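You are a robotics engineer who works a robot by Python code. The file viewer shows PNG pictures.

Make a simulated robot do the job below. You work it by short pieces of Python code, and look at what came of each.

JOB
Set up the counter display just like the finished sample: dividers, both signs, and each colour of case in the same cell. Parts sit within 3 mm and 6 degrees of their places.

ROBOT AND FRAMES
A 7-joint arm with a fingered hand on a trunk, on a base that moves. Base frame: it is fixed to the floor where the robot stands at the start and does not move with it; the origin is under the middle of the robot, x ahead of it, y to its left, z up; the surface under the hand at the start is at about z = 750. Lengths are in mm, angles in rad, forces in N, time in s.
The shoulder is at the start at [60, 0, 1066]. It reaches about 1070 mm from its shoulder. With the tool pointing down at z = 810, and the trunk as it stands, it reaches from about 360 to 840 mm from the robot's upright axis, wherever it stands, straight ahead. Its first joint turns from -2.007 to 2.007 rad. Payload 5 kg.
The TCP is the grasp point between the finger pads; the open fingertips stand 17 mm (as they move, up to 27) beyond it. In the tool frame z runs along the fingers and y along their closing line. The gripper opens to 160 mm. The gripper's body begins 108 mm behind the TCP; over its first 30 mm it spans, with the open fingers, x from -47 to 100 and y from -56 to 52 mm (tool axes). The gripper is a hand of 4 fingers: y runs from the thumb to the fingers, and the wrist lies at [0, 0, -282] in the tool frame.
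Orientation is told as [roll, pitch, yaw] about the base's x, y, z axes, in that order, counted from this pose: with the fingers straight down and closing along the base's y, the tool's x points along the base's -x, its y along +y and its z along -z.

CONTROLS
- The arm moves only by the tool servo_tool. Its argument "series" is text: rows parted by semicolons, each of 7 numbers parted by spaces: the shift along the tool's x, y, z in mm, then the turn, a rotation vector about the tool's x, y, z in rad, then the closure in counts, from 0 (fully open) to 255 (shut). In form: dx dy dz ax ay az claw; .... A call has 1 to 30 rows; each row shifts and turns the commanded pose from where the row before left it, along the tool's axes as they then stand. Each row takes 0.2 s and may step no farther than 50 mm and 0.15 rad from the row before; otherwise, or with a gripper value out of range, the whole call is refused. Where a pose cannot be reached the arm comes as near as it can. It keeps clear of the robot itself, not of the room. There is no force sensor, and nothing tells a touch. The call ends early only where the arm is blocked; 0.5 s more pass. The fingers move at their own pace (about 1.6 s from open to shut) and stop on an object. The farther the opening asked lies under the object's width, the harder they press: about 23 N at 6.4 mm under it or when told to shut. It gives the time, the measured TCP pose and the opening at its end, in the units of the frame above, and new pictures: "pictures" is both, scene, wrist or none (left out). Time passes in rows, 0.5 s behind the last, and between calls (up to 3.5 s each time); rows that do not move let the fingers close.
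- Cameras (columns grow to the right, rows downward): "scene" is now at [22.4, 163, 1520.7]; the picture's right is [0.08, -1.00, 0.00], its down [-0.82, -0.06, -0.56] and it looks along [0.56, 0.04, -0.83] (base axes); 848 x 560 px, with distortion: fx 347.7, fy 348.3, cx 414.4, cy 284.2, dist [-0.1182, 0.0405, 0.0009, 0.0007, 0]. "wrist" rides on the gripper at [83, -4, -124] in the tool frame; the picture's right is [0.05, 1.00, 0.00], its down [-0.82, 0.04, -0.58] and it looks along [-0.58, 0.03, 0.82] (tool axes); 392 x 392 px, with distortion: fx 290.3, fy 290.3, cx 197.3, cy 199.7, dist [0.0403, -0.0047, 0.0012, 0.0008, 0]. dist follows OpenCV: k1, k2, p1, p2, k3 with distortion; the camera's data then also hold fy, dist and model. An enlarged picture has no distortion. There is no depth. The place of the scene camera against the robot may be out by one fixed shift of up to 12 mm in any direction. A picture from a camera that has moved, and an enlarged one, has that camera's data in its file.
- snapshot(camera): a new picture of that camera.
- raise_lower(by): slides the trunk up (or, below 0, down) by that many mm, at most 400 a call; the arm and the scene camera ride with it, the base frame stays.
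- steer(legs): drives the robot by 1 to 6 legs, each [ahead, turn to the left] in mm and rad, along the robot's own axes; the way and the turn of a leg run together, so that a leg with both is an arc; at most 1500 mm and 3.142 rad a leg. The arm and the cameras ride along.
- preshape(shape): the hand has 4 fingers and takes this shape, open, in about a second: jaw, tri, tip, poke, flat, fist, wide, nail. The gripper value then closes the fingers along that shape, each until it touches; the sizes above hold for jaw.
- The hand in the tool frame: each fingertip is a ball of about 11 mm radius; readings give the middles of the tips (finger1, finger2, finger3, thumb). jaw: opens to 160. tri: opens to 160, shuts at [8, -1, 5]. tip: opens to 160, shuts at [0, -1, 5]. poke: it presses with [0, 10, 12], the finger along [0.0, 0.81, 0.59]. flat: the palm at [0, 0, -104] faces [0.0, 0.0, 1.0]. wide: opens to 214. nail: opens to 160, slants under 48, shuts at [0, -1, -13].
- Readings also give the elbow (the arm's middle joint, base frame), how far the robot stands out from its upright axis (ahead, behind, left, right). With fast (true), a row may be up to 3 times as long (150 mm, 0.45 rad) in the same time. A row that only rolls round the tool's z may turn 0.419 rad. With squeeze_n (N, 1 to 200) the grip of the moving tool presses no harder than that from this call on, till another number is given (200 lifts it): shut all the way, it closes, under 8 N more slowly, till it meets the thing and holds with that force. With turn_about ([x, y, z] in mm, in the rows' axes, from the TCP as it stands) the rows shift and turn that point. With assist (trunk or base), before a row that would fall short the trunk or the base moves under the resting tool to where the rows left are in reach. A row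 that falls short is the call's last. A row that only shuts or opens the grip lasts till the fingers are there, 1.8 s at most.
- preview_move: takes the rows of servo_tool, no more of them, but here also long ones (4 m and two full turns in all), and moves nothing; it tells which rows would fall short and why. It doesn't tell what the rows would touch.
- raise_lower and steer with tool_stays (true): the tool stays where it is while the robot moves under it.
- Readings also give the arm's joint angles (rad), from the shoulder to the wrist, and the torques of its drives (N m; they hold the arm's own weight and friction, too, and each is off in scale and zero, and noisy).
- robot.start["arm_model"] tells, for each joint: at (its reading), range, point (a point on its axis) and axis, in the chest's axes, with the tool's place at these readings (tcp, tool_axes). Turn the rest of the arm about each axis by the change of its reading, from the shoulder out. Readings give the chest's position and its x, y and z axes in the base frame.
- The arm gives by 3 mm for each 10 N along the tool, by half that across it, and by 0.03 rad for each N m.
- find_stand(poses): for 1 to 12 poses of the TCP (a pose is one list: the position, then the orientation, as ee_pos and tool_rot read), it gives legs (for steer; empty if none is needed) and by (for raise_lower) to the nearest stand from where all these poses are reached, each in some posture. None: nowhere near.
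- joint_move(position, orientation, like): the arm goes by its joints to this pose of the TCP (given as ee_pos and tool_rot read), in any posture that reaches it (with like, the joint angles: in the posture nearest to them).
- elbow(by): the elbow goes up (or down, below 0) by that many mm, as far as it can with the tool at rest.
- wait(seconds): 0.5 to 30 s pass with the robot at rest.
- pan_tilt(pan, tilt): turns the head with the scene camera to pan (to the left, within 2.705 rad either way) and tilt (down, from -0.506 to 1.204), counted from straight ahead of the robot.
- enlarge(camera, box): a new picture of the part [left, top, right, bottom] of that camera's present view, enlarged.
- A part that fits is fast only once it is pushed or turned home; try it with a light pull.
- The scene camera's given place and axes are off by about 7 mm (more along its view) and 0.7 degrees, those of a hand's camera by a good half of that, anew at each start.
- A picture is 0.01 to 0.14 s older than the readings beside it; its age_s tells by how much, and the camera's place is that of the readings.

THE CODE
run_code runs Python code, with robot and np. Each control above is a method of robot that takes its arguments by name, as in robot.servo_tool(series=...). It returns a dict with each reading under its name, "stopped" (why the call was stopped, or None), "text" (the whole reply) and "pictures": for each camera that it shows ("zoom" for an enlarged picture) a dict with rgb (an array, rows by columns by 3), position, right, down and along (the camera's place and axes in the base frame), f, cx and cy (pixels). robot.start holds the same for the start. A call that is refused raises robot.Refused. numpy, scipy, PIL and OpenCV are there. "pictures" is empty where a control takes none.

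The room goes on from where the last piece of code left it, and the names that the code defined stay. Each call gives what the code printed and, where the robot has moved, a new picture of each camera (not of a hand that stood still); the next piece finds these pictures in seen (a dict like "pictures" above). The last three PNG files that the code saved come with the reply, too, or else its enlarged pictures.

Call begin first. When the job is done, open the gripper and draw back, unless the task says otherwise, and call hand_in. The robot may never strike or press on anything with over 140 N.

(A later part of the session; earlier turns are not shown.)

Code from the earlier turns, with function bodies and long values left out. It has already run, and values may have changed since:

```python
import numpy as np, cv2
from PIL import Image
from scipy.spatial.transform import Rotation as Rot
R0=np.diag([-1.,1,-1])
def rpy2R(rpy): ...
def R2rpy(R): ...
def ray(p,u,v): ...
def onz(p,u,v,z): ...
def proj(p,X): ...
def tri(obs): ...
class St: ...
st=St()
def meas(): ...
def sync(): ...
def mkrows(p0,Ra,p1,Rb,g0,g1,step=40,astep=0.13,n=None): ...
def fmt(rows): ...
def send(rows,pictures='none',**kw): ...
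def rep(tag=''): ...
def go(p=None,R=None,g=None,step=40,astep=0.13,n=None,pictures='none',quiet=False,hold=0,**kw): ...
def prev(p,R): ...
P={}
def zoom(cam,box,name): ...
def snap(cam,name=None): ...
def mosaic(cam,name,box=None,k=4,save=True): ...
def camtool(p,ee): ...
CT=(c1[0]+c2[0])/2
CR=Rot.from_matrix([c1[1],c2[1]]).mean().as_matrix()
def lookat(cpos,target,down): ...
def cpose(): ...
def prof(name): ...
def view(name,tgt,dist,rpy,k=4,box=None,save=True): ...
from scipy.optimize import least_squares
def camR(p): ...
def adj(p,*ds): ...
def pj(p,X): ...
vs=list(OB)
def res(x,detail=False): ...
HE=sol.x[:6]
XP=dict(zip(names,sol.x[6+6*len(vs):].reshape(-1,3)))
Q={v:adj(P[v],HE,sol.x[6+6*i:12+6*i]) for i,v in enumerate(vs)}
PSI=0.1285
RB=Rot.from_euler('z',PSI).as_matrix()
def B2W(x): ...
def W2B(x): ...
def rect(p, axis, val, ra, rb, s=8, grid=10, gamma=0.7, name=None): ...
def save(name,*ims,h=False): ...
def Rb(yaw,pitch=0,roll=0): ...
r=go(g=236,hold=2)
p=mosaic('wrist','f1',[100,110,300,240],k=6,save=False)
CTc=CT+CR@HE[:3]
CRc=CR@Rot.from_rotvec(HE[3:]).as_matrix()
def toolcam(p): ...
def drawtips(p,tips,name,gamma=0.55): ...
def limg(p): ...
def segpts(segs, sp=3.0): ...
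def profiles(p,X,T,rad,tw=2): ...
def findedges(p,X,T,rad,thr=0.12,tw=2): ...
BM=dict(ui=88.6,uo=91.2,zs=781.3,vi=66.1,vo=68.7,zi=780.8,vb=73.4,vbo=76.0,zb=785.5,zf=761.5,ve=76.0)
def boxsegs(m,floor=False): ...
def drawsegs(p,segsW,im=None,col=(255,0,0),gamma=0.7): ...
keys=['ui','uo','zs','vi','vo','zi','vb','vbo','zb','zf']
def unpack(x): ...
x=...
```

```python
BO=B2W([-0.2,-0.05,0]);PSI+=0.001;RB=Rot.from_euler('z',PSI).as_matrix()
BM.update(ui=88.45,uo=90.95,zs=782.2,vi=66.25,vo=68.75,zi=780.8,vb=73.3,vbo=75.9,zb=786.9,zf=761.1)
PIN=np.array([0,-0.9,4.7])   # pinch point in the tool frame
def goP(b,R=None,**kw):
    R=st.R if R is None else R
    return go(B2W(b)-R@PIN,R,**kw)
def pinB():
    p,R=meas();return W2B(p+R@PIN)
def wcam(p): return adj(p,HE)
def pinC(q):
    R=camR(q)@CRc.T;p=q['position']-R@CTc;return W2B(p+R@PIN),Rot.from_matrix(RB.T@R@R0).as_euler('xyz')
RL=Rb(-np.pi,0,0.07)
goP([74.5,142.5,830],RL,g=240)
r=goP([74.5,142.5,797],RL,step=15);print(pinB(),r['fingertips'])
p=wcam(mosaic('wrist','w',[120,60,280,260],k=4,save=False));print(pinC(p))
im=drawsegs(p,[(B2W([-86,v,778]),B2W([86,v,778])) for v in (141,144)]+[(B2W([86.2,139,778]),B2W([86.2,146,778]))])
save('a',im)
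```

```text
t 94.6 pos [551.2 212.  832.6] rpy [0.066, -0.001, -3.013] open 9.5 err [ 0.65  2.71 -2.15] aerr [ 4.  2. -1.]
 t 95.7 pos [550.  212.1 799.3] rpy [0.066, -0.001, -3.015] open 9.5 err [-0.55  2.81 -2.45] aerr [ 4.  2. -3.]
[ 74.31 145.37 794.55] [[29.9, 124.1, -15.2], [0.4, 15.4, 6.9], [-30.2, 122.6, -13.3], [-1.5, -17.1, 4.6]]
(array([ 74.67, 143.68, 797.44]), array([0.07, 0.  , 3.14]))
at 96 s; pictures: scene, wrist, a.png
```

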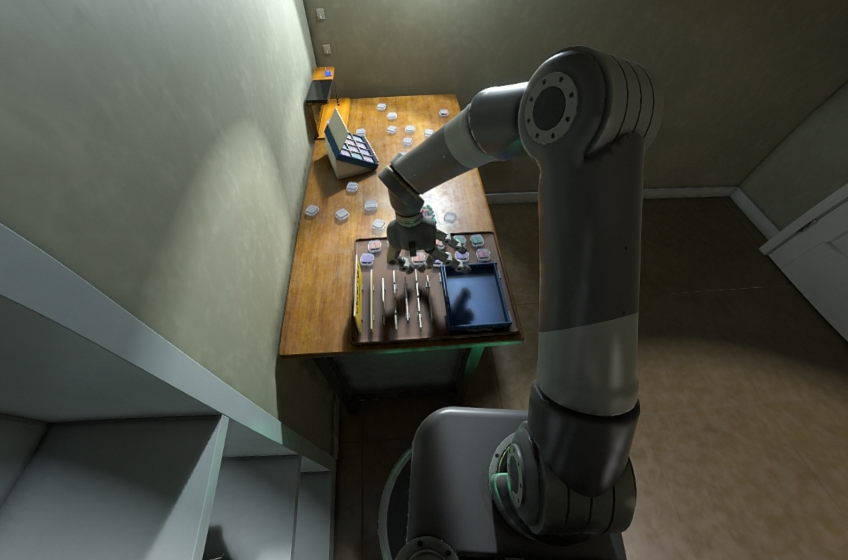

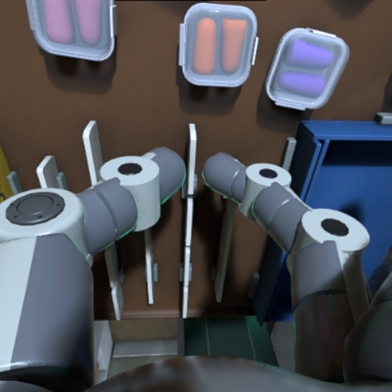

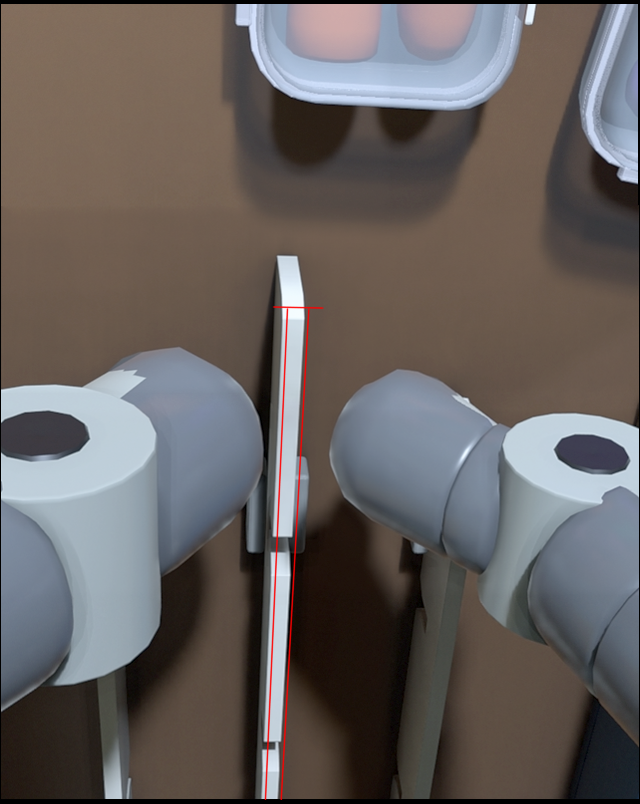

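```python
for v in vs+['f1','w','samp1','samp2']:
    c=camtool(P[v],P[v]['ee']);print(v,c[0],Rot.from_matrix(CR.T@c[1]).as_rotvec()*1000)
def fitcam(p,segsB,pri=(0.7,0.0015),rads=(9,5,3),mask=None,verbose=True):
    X,T,ids=segpts(segsB);X=B2W(X);T=T@RB.T;limg(p);d=np.zeros(6)
    if mask is not None:
        k=mask(p,X);X,T=X[k],T[k]
    for rad in rads:
        e=findedges(adj(p,d),X,T,rad)
        so=least_squares(lambda d:np.r_[(((pj(adj(p,d),X)-e[0])*e[1]).sum(1))[e[2]]/max(1,rad/3),d[:3]/pri[0],d[3:]/pri[1]],d,loss='cauchy',x_scale=[1,1,1,.003,.003,.003]);d=so.x
    r=so.fun[:-6]
    if verbose: print('fitcam n',len(r),'inl',(np.abs(r)<1).sum(),'med',np.median(np.abs(r)).round(2),'d',d[:3],d[3:]*1000)
    return adj(p,d)
p=wcam(mosaic('wrist','w',[0,0,392,360],k=3,save=False))
im=drawsegs(p,[(B2W(s[0]),B2W(s[1])) for s in boxsegs(BM)]);save('a',im)
```

```text
top1 [  82.38   -5.44 -123.83] [-0.34 -1.31 -0.48]
v1 [  84.57   -4.4  -124.87] [ 0.35  1.16 -1.5 ]
v2 [  83.49   -4.32 -124.26] [-0.72 -0.92 -2.14]
v3 [  83.99   -2.89 -123.52] [ 0.21 -0.85 -0.87]
v4 [  82.49   -6.64 -122.82] [-2.8   1.15 -4.26]
v5 [  81.8    -4.92 -126.09] [ 0.72  0.3  -2.55]
f1 [  83.06   -4.24 -124.27] [-0.35  0.34 -3.47]
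w [  82.92   -3.36 -126.68] [ 1.25  0.91 -2.04]
samp1 [  83.09   -4.44 -125.33] [-0.54  0.7  -2.61]
samp2 [  82.67   -1.91 -124.14] [-0.17  0.2  -2.61]
at 96 s; pictures: a.png
```

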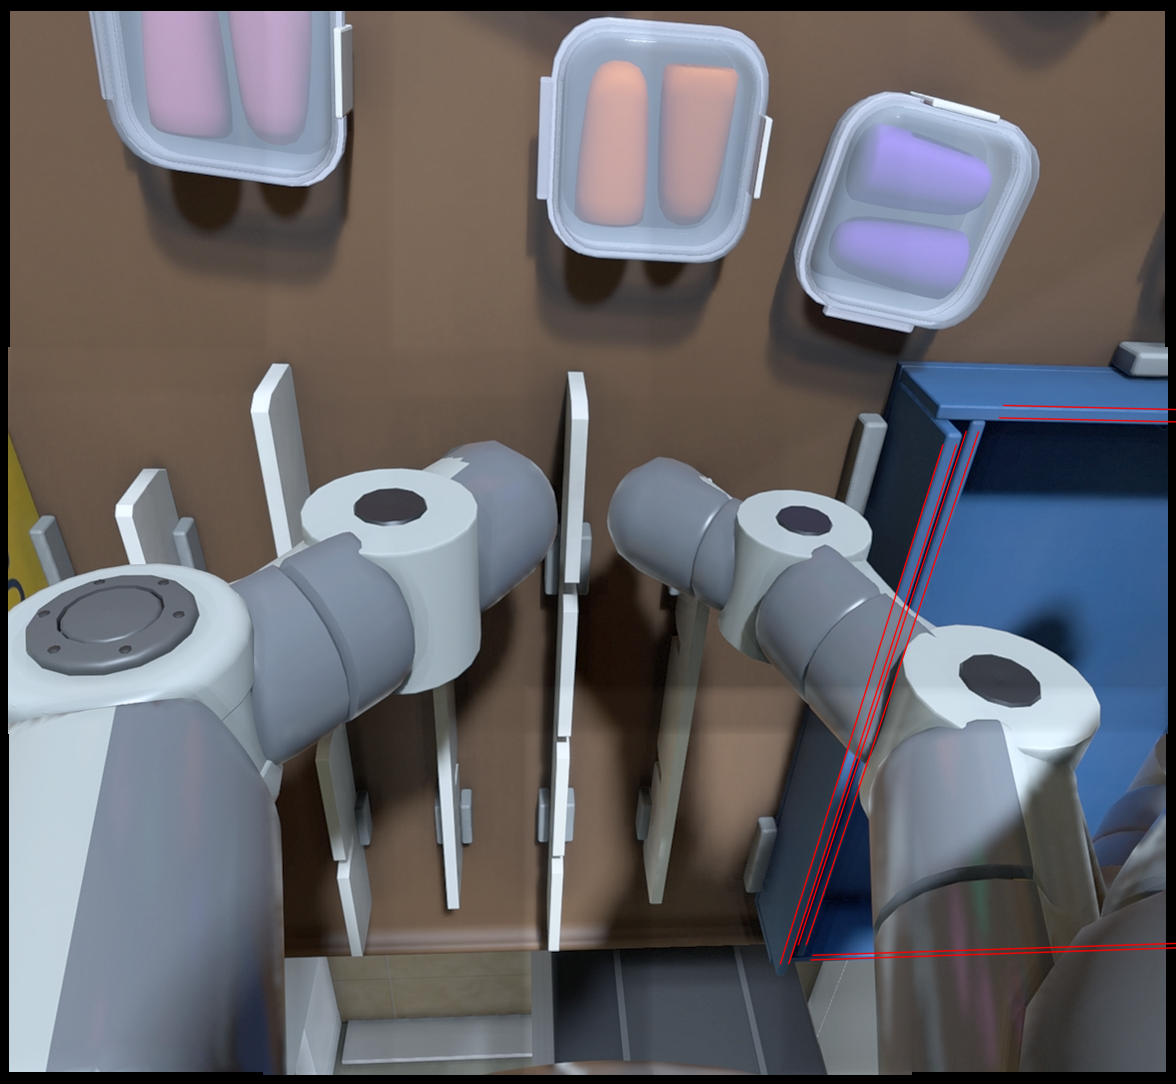

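```python
CT=np.array([83.0,-4.2,-124.4]);CR=CR@Rot.from_rotvec([-0.0002,0.0002,-0.0022]).as_matrix()
CTc=CT+CR@HE[:3];CRc=CR@Rot.from_rotvec(HE[3:]).as_matrix()
def handcaps(tips):
    f1,f2,f3,th=[np.array(t,float) for t in tips];C=[]
    a=th+[0,-12,-21];b=np.array([0,-56+(th[1]+15)*0.55,-52]);C+=[(th,a,13.5),(a,a,18),(a,b,15),(b,b,21),(b,np.array([0,-45,-110.]),19)]
    for f in (f1,f2,f3):
        if f[1]>100: a=f+[0,-13,-20];b=f+[0,-40,-54]
        else: a=f+[0,20,-17.5];b=np.array([f[0],52+(f[1]-14)*0.55,-53])
        C+=[(f,a,12),(a,a,15),(a,b,13),(b,b,17),(b,np.array([f[0],40,-115.]),15)]
    return C
def handmask(p,X):
    if p.get('cam')!='wrist': return np.ones(len(X),bool)
    if '_M' not in p:
        q=toolcam(p);M=np.zeros(p['rgb'].shape[:2],np.uint8)
        for a,b,rr in handcaps(p['tips']):
            for t in np.linspace(0,1,14):
                c=a+(b-a)*t;z=(c-CTc)@CRc[:,2]
                if z<35: continue
                uv=pj(q,c)[0];cv2.circle(M,(int(uv[0]),int(uv[1])),int(p['f']*rr/z*np.sqrt(np.linalg.norm(c-CTc)/z)),1,-1)
        M[int(p['cy']+0.53*p['f']):]=1;p['_M']=M
    uv=pj(p,X).round().astype(int);H,Wd=p['_M'].shape
    return p['_M'][uv[:,1].clip(0,H-1),uv[:,0].clip(0,Wd-1)]==0
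def wshot(box=(0,0,392,360),k=3,name='w'):
    p=wcam(mosaic('wrist',name,list(box),k=k,save=False));p['tips']=st.r['fingertips'];handmask(p,np.zeros((1,3)));return p
def topsegs(v,hl,z=778,n=30): return [([-hl,v+s,z],[hl,v+s,z],n) for s in (-1.5,1.5)]
p['tips']=st.r['fingertips']
RV=dict(S1=113.7,L1=142.55,S2=171.45,L2=200.2,S3=229.0,SS=257.9,HS=286.9)
segs=boxsegs(BM)+topsegs(RV['L1'],85)+topsegs(RV['S2'],63)+topsegs(RV['L2'],85)
q=fitcam(p,segs,mask=handmask);print(pinC(q),pinB())
im=drawsegs(q,[(B2W(s[0]),B2W(s[1])) for s in segs]);im[p['_M']>0]//=2;save('a',im)
```

```text
fitcam n 249 inl 216 med 0.39 d [ 0.55 -0.83  1.98] [ 0.83  0.46 -0.45]
(array([ 74.09, 143.8 , 794.66]), array([0.07, 0.  , 3.14])) [ 74.31 145.37 794.55]
at 96 s; pictures: a.png
```

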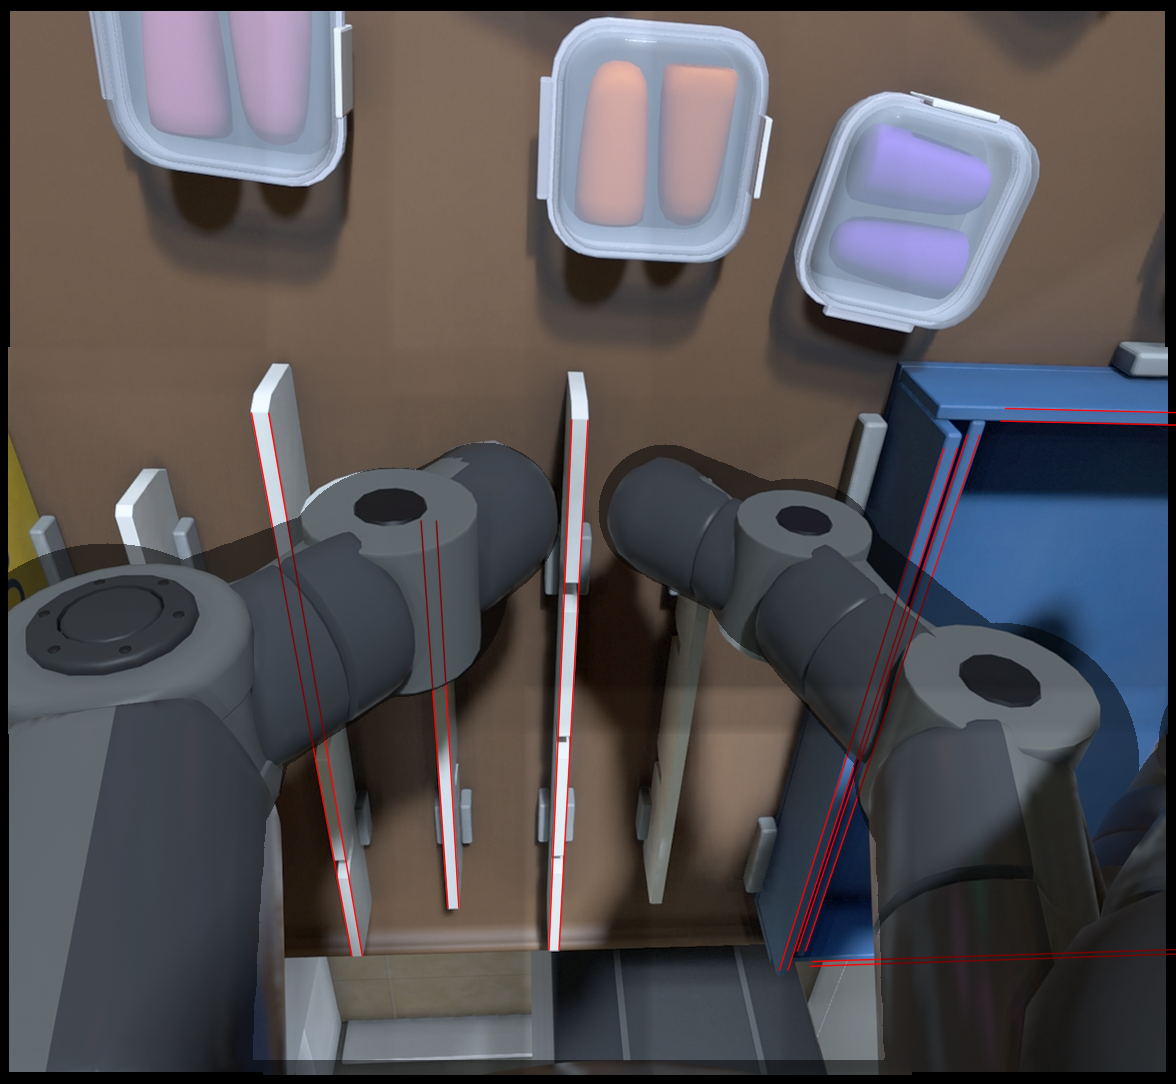

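```python
print(pj(toolcam(p),PIN), pj(toolcam(p),PIN+[0,1,0]))
o,d=ray(toolcam(p),582,510);t=(4.7-o[2])/d[2];PIN=np.array([0,(o+d*t)[1],4.7]);print(o+d*t)
print(pinC(q))
def cmdB(): return W2B(st.p+st.R@PIN)
def nudge(db,step=5,**kw): return go(st.p+RB@np.array(db,float),step=step,quiet=True,**kw)
cur=pinC(q)[0]
nudge(np.array([74.7,142.2,783])-cur);print(pinB(),cmdB())
nudge([0,0,-8.5],step=3);print(pinB(),cmdB())
p=wshot();q=fitcam(p,segs,mask=handmask);print(pinC(q))
save('a',drawsegs(q,[(B2W(s[0]),B2W(s[1])) for s in segs]))
s=snap('scene');u,v=proj(s,B2W([74,142,775]))[0];zoom('scene',[u-71,v-47,u+71,v+47],'b')
```

```text
[[574.83 515.53]] [[580.46 515.8 ]]
[1.19 0.31 4.7 ]
(array([ 74.09, 142.59, 794.74]), array([0.07, 0.  , 3.14]))
[ 76.5  143.07 783.43] [ 75.11 140.9  785.35]
[ 75.78 143.06 773.73] [ 75.11 140.9  776.85]
fitcam n 240 inl 196 med 0.37 d [-0.33  0.1  -0.17] [ 0.66  2.49 -0.12]
(array([ 75.17, 142.02, 773.59]), array([ 0.07, -0.  ,  3.14]))
at 98 s; pictures: scene, wrist, a.png, b.png
```

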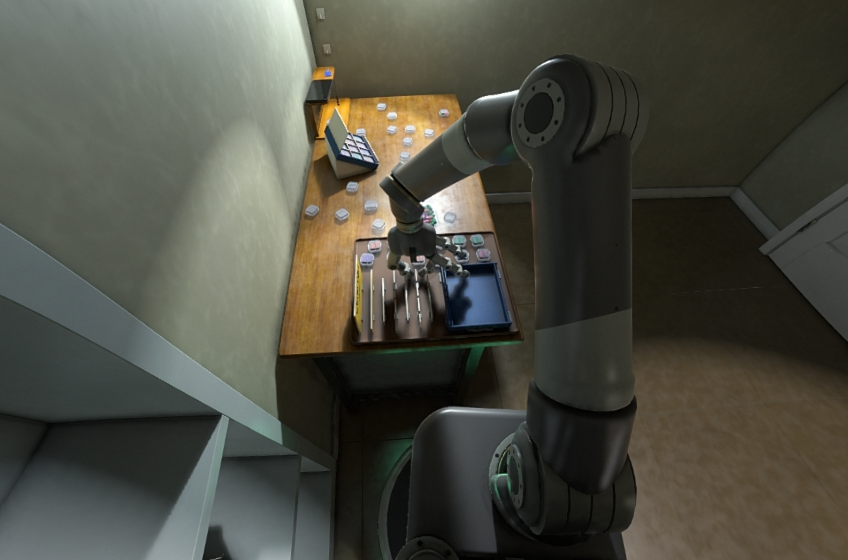

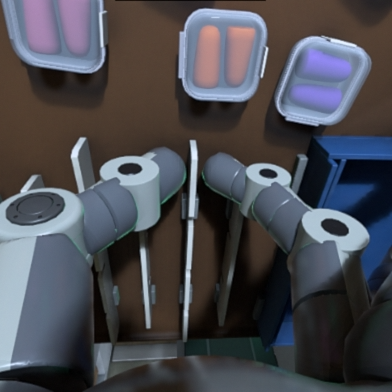

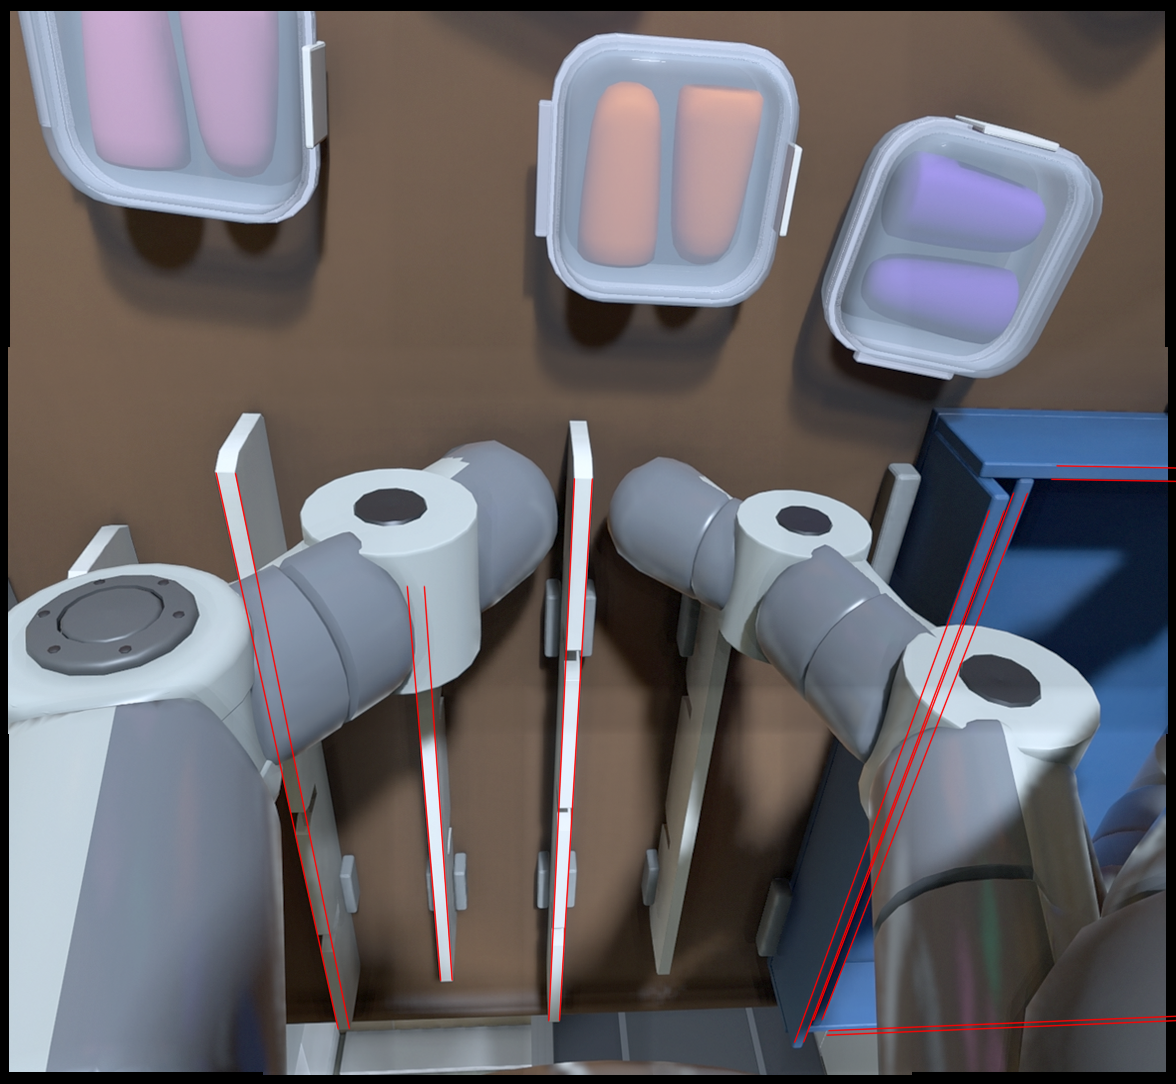

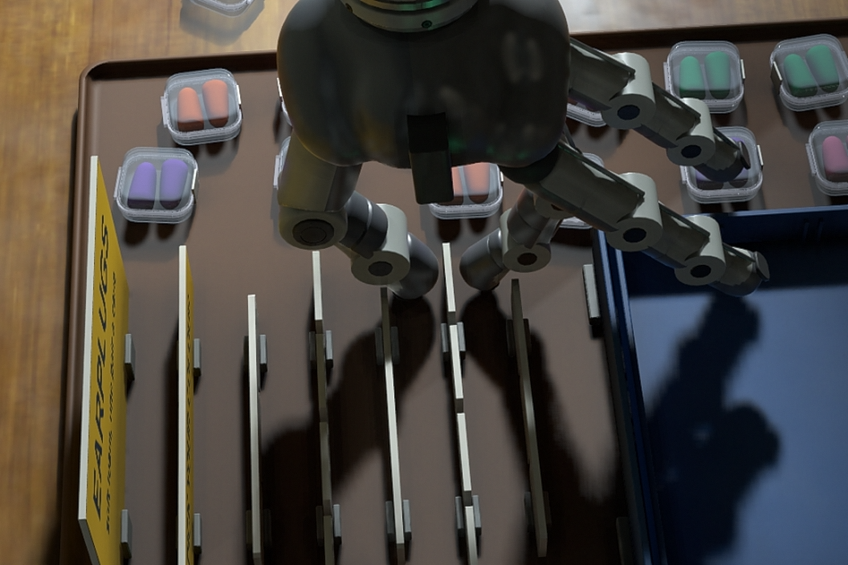

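```python
r=go(g=255,hold=2);print(r['fingertips'])
nudge([0,0,6.5],step=2);print(pinB(),cmdB(),st.r['opening'])
p=wshot();q=fitcam(p,boxsegs(BM)+topsegs(RV['S2'],63)+topsegs(RV['L2'],85),mask=handmask);print(pinC(q))
save('a',drawsegs(q,[(B2W(s[0]),B2W(s[1])) for s in topsegs(RV['L1'],86)]))
s=snap('scene');u,v=proj(s,B2W([0,142,775]))[0];zoom('scene',[u-71,v-47,u+71,v+47],'b')
```

```text
t 99.1 pos [551.6 211.2 778.8] rpy [0.066, 0.001, -3.015] open 0.0 err [ 0.39  2.22 -2.72] aerr [ 4. -0. -3.]
[[30.1, 111.2, -4.1], [-0.1, 9.1, 6.5], [-30.7, 107.1, -1.4], [-0.5, -10.9, 3.3]]
[ 74.93 144.19 782.73] [ 75.11 140.9  783.35] 0.0
fitcam n 166 inl 128 med 0.37 d [ 0.99 -0.23  0.26] [1.29 1.63 0.57]
(array([ 75.41, 142.88, 781.66]), array([0.07, 0.  , 3.14]))
at 100 s; pictures: scene, wrist, a.png, b.png
```

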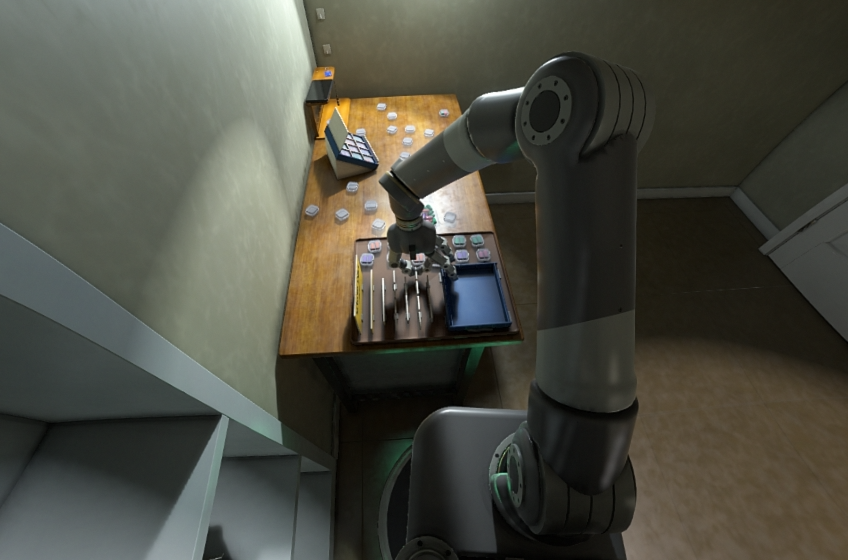

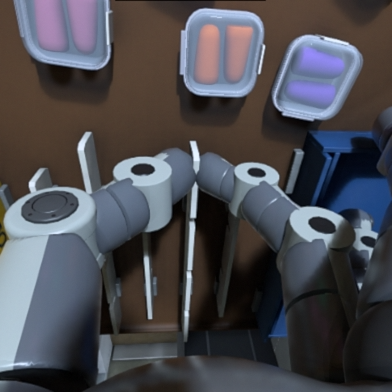

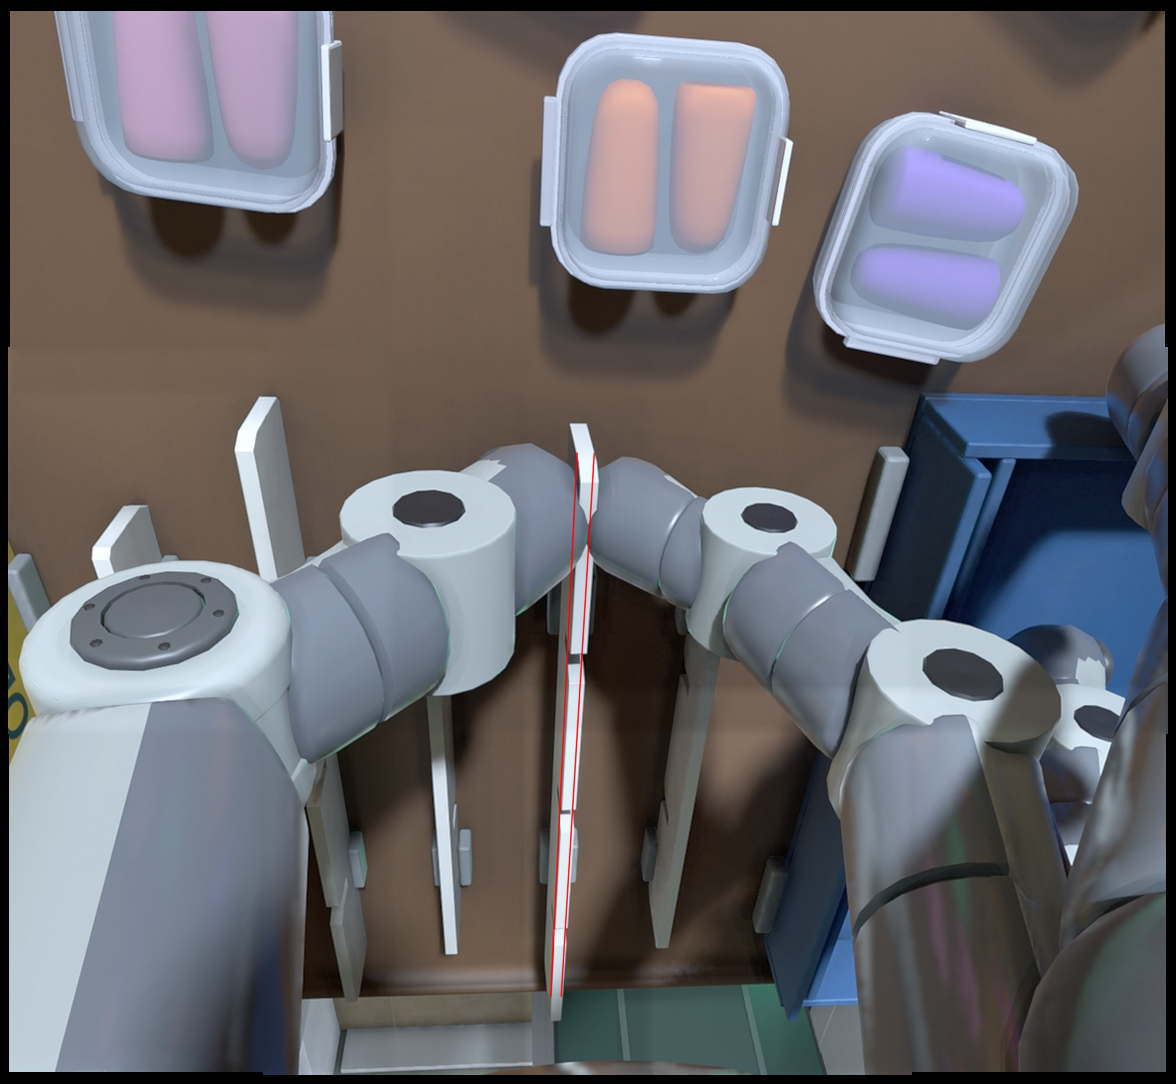

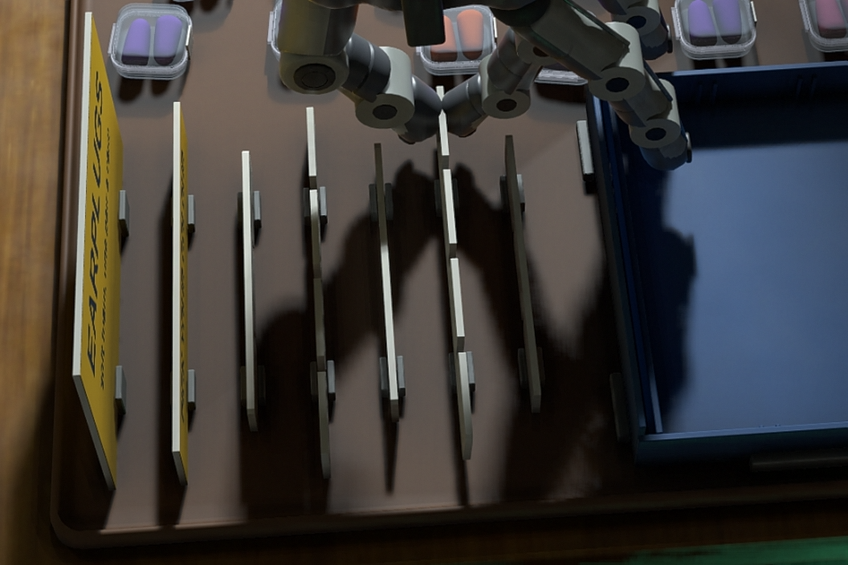

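```python
nudge([0,0,35],step=8)
goP([75.1,-22.5,812],Rb(-np.pi,0,0.14),step=20)
def poly(kind):
    if kind=='L':
        h=87.25;pts=[(-h,0),(h,0),(h,15.7),(h-1.4,19)]
        for c in (44.7,0,-44.7): pts+=[(c+3.5,19),(c+2,15.7),(c+2,9.3),(c-2,9.3),(c-2,15.7),(c-3.5,19)]
        return pts+[(-h+1.4,19),(-h,15.7)]
    if kind=='S':
        h=65.1;pts=[(-h,3.3),(-h+1.4,0)]
        for c in (-22.5,22.5): pts+=[(c-3.5,0),(c-2,3.3),(c-2,9.8),(c+2,9.8),(c+2,3.3),(c+3.5,0)]
        return pts+[(h-1.4,0),(h,3.3),(h,18.2),(h-0.5,19),(-h+0.5,19),(-h,18.2)]
    H={'SS':29.6,'HS':94.5}[kind];return [(-85.4,0),(85.4,0),(85.4,H),(-85.4,H)]
def poseW(x): # x: u,v,z of the bottom middle, roll(about length), pitch, yaw in the box frame
    return B2W(x[:3]),RB@Rot.from_euler('xyz',x[3:]).as_matrix()
def platesegs(kind,x,p,minw=2.5):
    c,R=poseW(x);cam=R.T@(p['position']-c);pts=np.array(poly(kind),float);n=len(pts);S_=[];vis=[];big=[]
    for i in range(n):
        a,b=pts[i],pts[(i+1)%n];d=b-a;nr=np.array([d[1],0,-d[0]])/np.linalg.norm(d);m=np.array([(a[0]+b[0])/2,0,(a[1]+b[1])/2])
        vis.append(nr@(cam-m)>0);big.append(np.linalg.norm(d)>11)
    for i in range(n):
        a,b=pts[i],pts[(i+1)%n];Ln=np.linalg.norm(b-a)
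        if big[i]:
            for s in (-1.5,1.5):
                face=np.sign(s)*(cam[1]-s)>0
                if vis[i] or face: 
                    e=(b-a)/Ln*0.8;S_.append(([a[0]+e[0],s,a[1]+e[1]],[b[0]-e[0],s,b[1]-e[1]],int(min(24,max(8,Ln/3)))))
        j=(i-1)%n
        if (big[i] and vis[i] and not vis[j]) or (big[j] and vis[j] and not vis[i]) or (vis[i] and vis[j] and big[i] and big[j]):
            S_.append(([a[0],-0.8,a[1]],[a[0],0.8,a[1]],4))
    return S_
def plateW(kind,x,p):
    c,R=poseW(x);return [(c+R@np.array(s[0]),c+R@np.array(s[1])) for s in platesegs(kind,x,p)]
def fitplate(kind,x0,ps,rads=(8,5,3,2),pri=(2,2,2,0.06,0.03,0.03)):
    x=np.array(x0,float);x0=x.copy();pri=np.array(pri)
    for rad in rads:
        D=[];c,R=poseW(x)
        for p in ps:
            X,T,ids=segpts(platesegs(kind,x,p));k=handmask(p,X@R.T+c);X,T=X[k],T[k]
            e=findedges(p,X@R.T+c,T@R.T,rad if p.get('cam')=='wrist' else max(2,rad*0.5),tw=1);D.append((p,X,e))
        def f(x):
            c,R=poseW(x);return np.r_[np.concatenate([(((pj(p,X@R.T+c)-e[0])*e[1]).sum(1))[e[2]]/max(0.7,rad/3) for p,X,e in D]),(x-x0)/pri]
        so=least_squares(f,x,loss='cauchy',x_scale=[1,1,1,.02,.01,.01]);x=so.x
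    r=so.fun[:-6]*max(0.7,rad/3);sd=np.sqrt(np.diag(np.linalg.inv(so.jac.T@so.jac)))
    print('fitplate n',len(r),'inl',(np.abs(r)<1).sum(),'x',x[:3],x[3:].round(4).tolist(),'sd',sd[:3],sd[3:].round(4).tolist())
    hl=max(a for a,b in poly(kind));c,R=poseW(x);print(' bottom ends',W2B(c+R@[-hl,0,0]),W2B(c+R@[hl,0,0]))
    return x
SC=np.zeros(6)
def sshot(b=(0,0,775),name='s'):
    s=snap('scene');u,v=proj(s,B2W(b))[0];p=zoom('scene',[u-71,v-47,u+71,v+47],name);p=dict(p);p['cam']='scene';return adj(p,SC)
print(pinB(),st.r['opening'],st.r['fingertips'])
p=wshot();q=fitcam(p,boxsegs(BM),mask=handmask);print(pinC(q))
s=sshot()
save('a',drawsegs(q,[(B2W(t[0]),B2W(t[1])) for t in boxsegs(BM)]))
save('b',drawsegs(s,[(B2W(t[0]),B2W(t[1])) for t in boxsegs(BM)]))
```

```text
t 103.9 pos [573.8  49.9 811.9] rpy [0.133, -0.003, -3.008] open 0.0 err [ 1.54  2.63 -4.71] aerr [7. 4. 4.]
[ 76.96 -20.06 807.28] 0.0 [[29.9, 95.0, 5.7], [-0.1, 9.1, 6.5], [-30.1, 94.9, 4.4], [-0.5, -10.9, 3.3]]
fitcam n 188 inl 162 med 0.48 d [ 0.11 -0.18 -0.16] [-1.64 -1.2  -0.4 ]
(array([ 74.99, -21.11, 809.31]), array([ 0.13, -0.  , -3.14]))
at 104 s; pictures: scene, wrist, s.png, a.png, b.png
```

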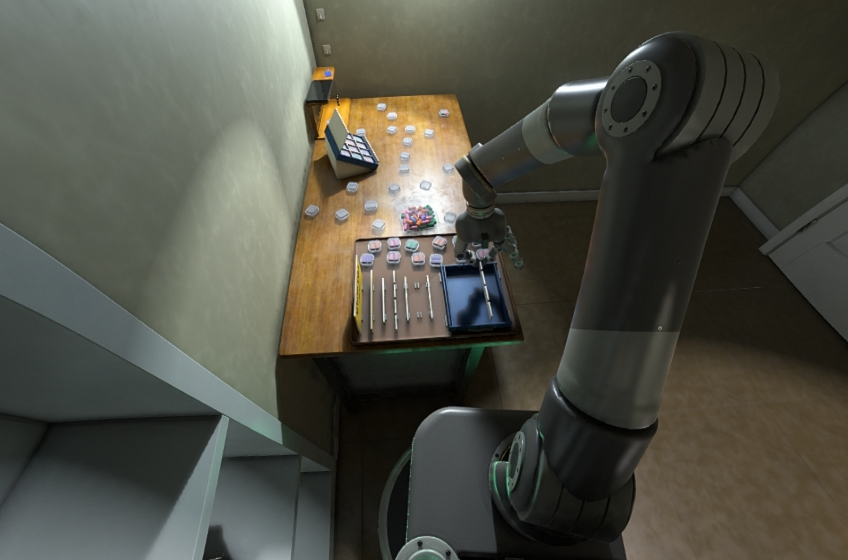

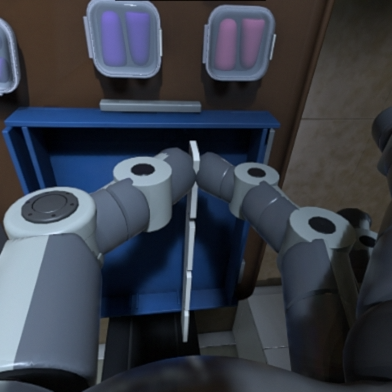

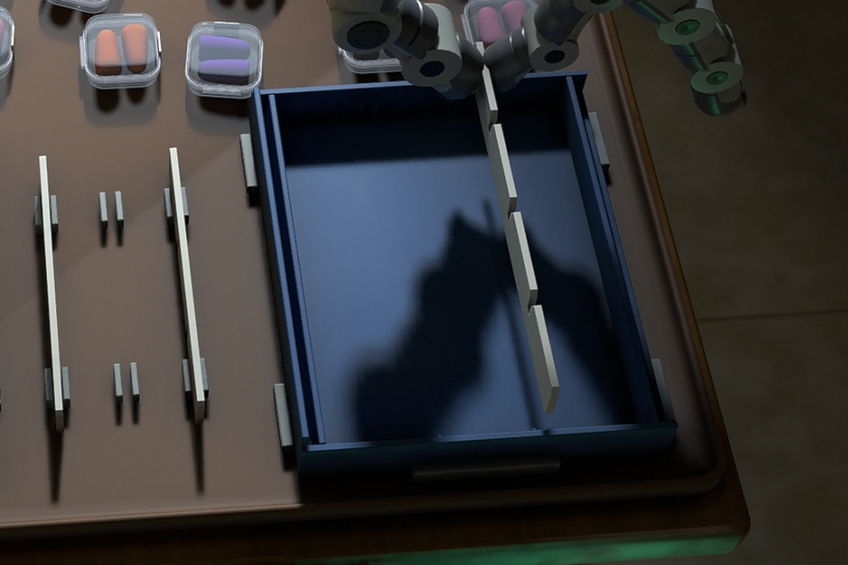

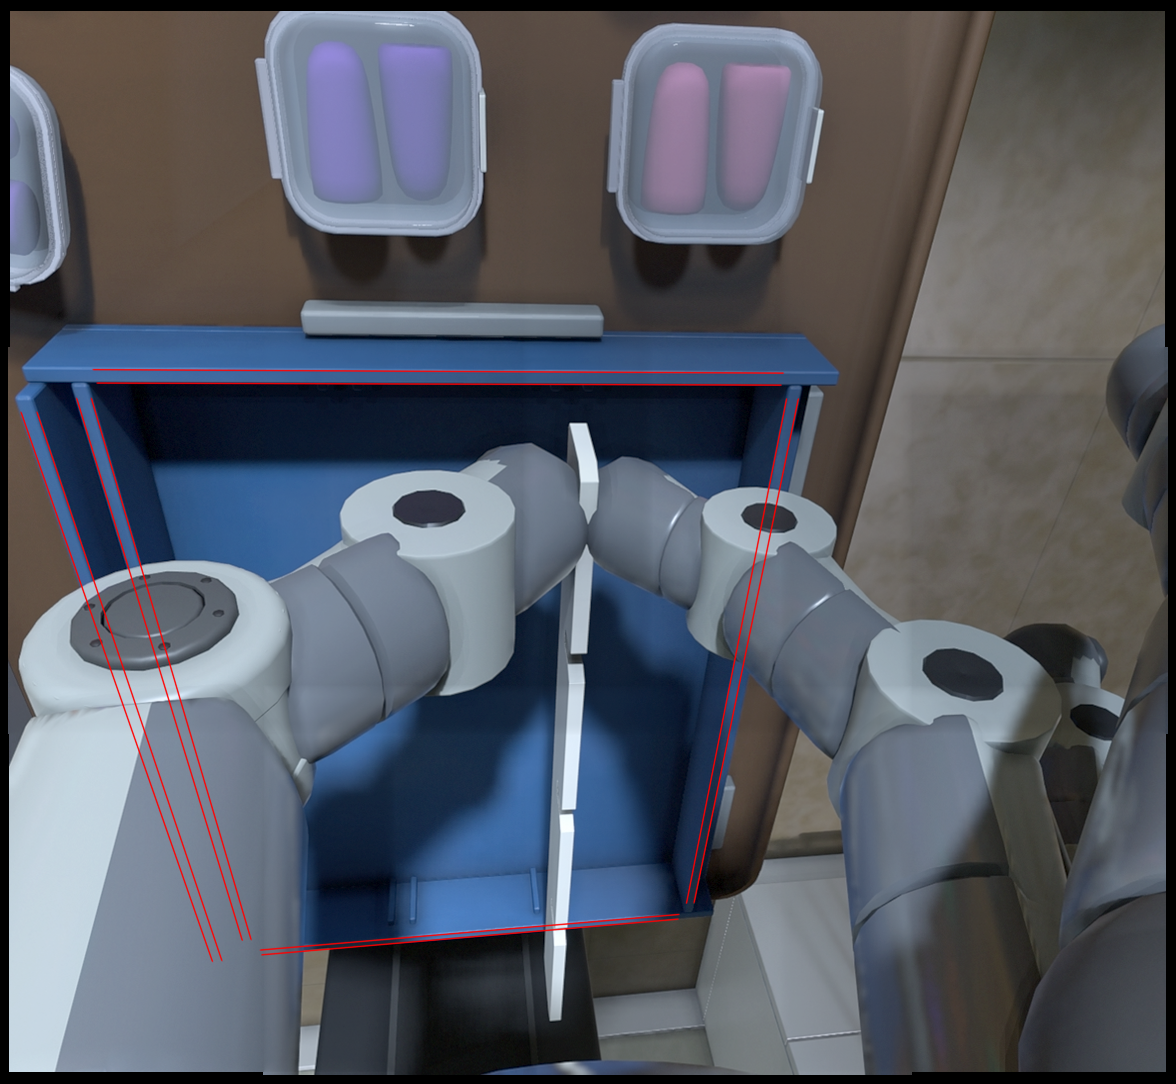

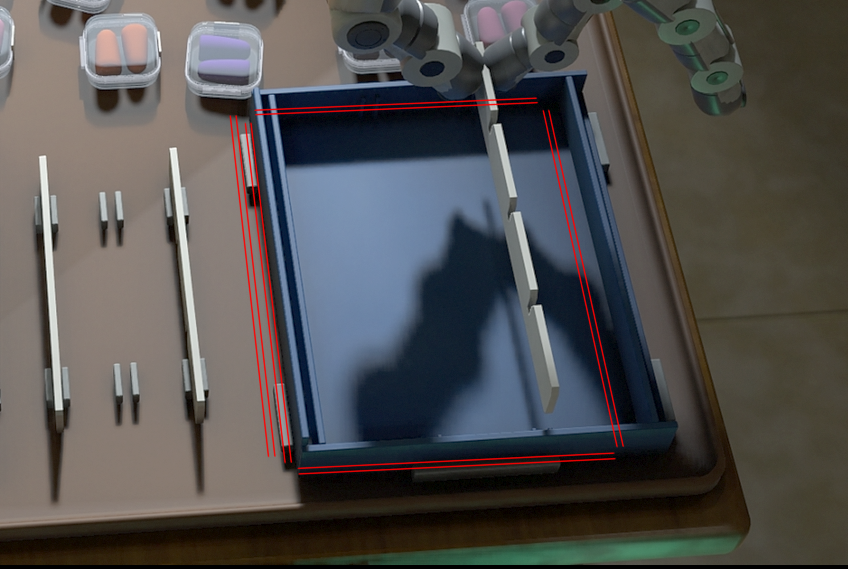

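```python
pts=np.array([[87.8,67.5,780.8],[87.8,-67.5,780.8],[-87.8,67.5,780.8],[64.6,113.7,778],[-64.2,113.7,778],[64.6,171.45,778],[-64.2,171.45,778],[90.95,-76,782.2],[-90.95,-76,782.2]])
uv=np.array([(272,96),(569,76),(322,443),(173,149),(201,402),(42,156),(59,411),(586,73),(677,426)],float)
so=least_squares(lambda d:np.r_[(pj(adj(s,d),B2W(pts))-uv).ravel()/1.5,d[:3]/7,d[3:]/0.012],np.zeros(6),loss='soft_l1',x_scale=[1,1,1,.001,.001,.001]);print(so.x[:3],so.x[3:]*1000,so.fun.round(1))
s1=adj(s,so.x);sseg=boxsegs(BM)+topsegs(RV['S1'],63)+topsegs(RV['S2'],63)
s2=fitcam(s1,sseg,pri=(4,0.005),rads=(3,2,2))
def rel(a,b):
    Ra=camR(a);return np.r_[Ra.T@(b['position']-a['position']),Rot.from_matrix(Ra.T@camR(b)).as_rotvec()]
SC=rel(s,s2);print(SC[:3],SC[3:]*1000)
pc=pinC(q)[0]
x=fitplate('L',[pc[0]-75.2,pc[1],pc[2]-14.6,0,0,0],[q,s2])
def showfit(kind,x,q,s2,wz=1.0,sz=2):
    im=drawsegs(q,plateW(kind,x,q));uv=pj(q,np.array([a for t in plateW(kind,x,q) for a in t]))
    lo=np.maximum(uv.min(0)-60,0).astype(int);hi=(uv.max(0)+60).astype(int)
    def big(p,lo,hi,z):
        pp=dict(p);pp['rgb']=cv2.resize(p['rgb'][lo[1]:hi[1],lo[0]:hi[0]],None,fx=z,fy=z,interpolation=cv2.INTER_CUBIC);pp['f']=p['f']*z;pp['cx']=(p['cx']-lo[0]+0.5)*z-0.5;pp['cy']=(p['cy']-lo[1]+0.5)*z-0.5
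        im=drawsegs(pp,plateW(kind,x,p));return drawsegs(pp,[(B2W(t[0]),B2W(t[1])) for t in boxsegs(BM)],im,(255,255,0))
    ims=[big(q,lo,hi,min(2.0,1300/max(hi-lo)))]
    if s2 is not None:
        uv=pj(s2,np.array([a for t in plateW(kind,x,s2) for a in t]));lo=np.maximum(uv.min(0)-40,0).astype(int);hi=(uv.max(0)+40).astype(int);ims.append(big(s2,lo,hi,min(3,1300/max(hi-lo))))
    save('a',*ims,h=ims[0].shape[0]>ims[0].shape[1])
showfit('L',x,q,s2)
save('b',drawsegs(s2,[(B2W(t[0]),B2W(t[1])) for t in sseg]))
```

```text
[-7.71 10.35 -0.1 ] [ 2.2  -4.34 17.35] [-0.5  0.1 -0.3  1.4 -0.8  0.3  0.2 -0.9 -0.3  0.4  1.1 -0.3  0.4  0.4  0.3 -2.2 -0.  -0.1 -1.1  1.5 -0.   0.2 -0.4  1.4]
fitcam n 444 inl 417 med 0.28 d [-4.55  5.27  4.6 ] [ 5.85  5.63 -0.62]
[-12.37  15.53   4.49] [ 8.    1.34 16.75]
fitplate n 306 inl 294 x [ -0.65 -21.24 794.97] [-0.0027, -0.0057, -0.0006] sd [0.08 0.03 0.07] [0.002, 0.0015, 0.0004]
 bottom ends [-87.9  -21.18 794.47] [ 86.6  -21.29 795.46]
at 104 s; pictures: a.png, b.png
```

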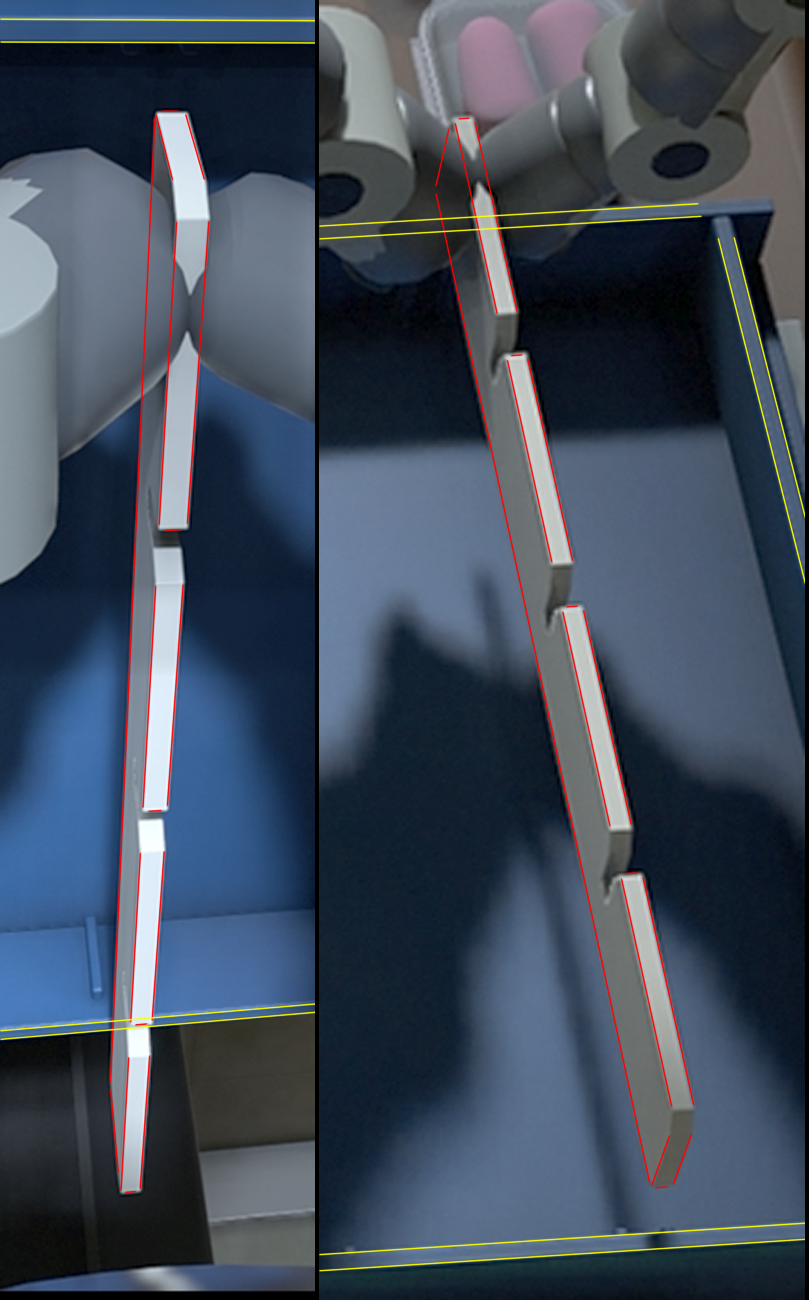

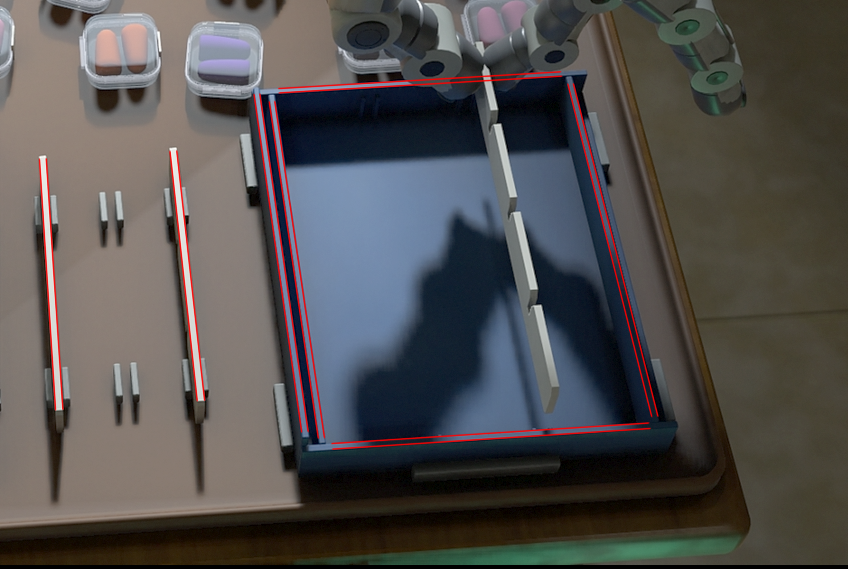

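```python
H=St()
def remember(kind,x,q):
    c,R=poseW(x);Rc=camR(q);H.kind=kind;H.x=x;H.q=q;H.inc=(Rc.T@(c-q['position']),Rc.T@R)
def predict(q):
    Rc=camR(q);c=q['position']+Rc@H.inc[0];R=Rc@H.inc[1]
    return np.r_[W2B(c),Rot.from_matrix(RB.T@R).as_euler('xyz')]
EXTRA=[]
def look(show=True,k=3,scene=True,box=(0,40,392,360),sb=(0,0,785),rads=(6,4,3,2)):
    p=wshot(box,k);q=fitcam(p,boxsegs(BM)+EXTRA,mask=handmask,rads=(8,5,3,2));ps=[q];s2=None
    if scene:
        s=sshot(sb);s2=fitcam(s,boxsegs(BM)+EXTRA,pri=(1,0.0015),rads=(4,3,2,2));ps.append(s2)
    x0=predict(q);x=fitplate(H.kind,x0,ps,rads=rads);print(' slip',(x-x0)[:3],(x-x0)[3:].round(4).tolist(),'pinch',pinC(q)[0],'cmd',cmdB())
    remember(H.kind,x,q);H.s=s2
    if show: showfit(H.kind,x,q,s2)
    return x
def align(t,rot=(1,1,1),step=4,dead=0.003):
    t=np.array(t,float);c,R=poseW(H.x);c2,R2=poseW(t)
    rv=Rot.from_matrix(R2@R.T).as_rotvec();rb=(RB.T@rv)*np.array(rot);dR=Rot.from_rotvec(RB@rb).as_matrix()
    go(c2+dR@(st.p-c),dR@st.R,step=step,quiet=True);H.x=np.r_[t[:3],Rot.from_matrix(RB.T@dR@R).as_euler('xyz')]
remember('L',x,q)
align([0,-22.55,784.5,0,0,0],rot=(0,0,0))
x=look();print(st.r['fingertips'])
```

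```text
fitcam n 177 inl 160 med 0.4 d [-0.35 -0.41 -0.48] [-4.5  -2.22 -1.38]
fitcam n 317 inl 273 med 0.29 d [-0.09 -1.56 -0.49] [-1.77 -0.05  0.03]
fitplate n 307 inl 291 x [ -0.33 -23.74 784.51] [-0.0046, -0.005, -0.0009] sd [0.1  0.03 0.09] [0.0021, 0.0014, 0.0004]
 bottom ends [-87.58 -23.66 784.07] [ 86.92 -23.82 784.94]
 slip [0.22 0.02 0.22] [-0.0012, -0.0003, 0.0003] pinch [ 75.1  -23.66 798.55] cmd [ 75.75 -23.81 801.53]
[[29.9, 95.0, 5.7], [-0.1, 9.1, 6.5], [-30.1, 94.9, 4.4], [-0.5, -10.9, 3.3]]
at 105 s; pictures: scene, wrist, s.png, a.png
```

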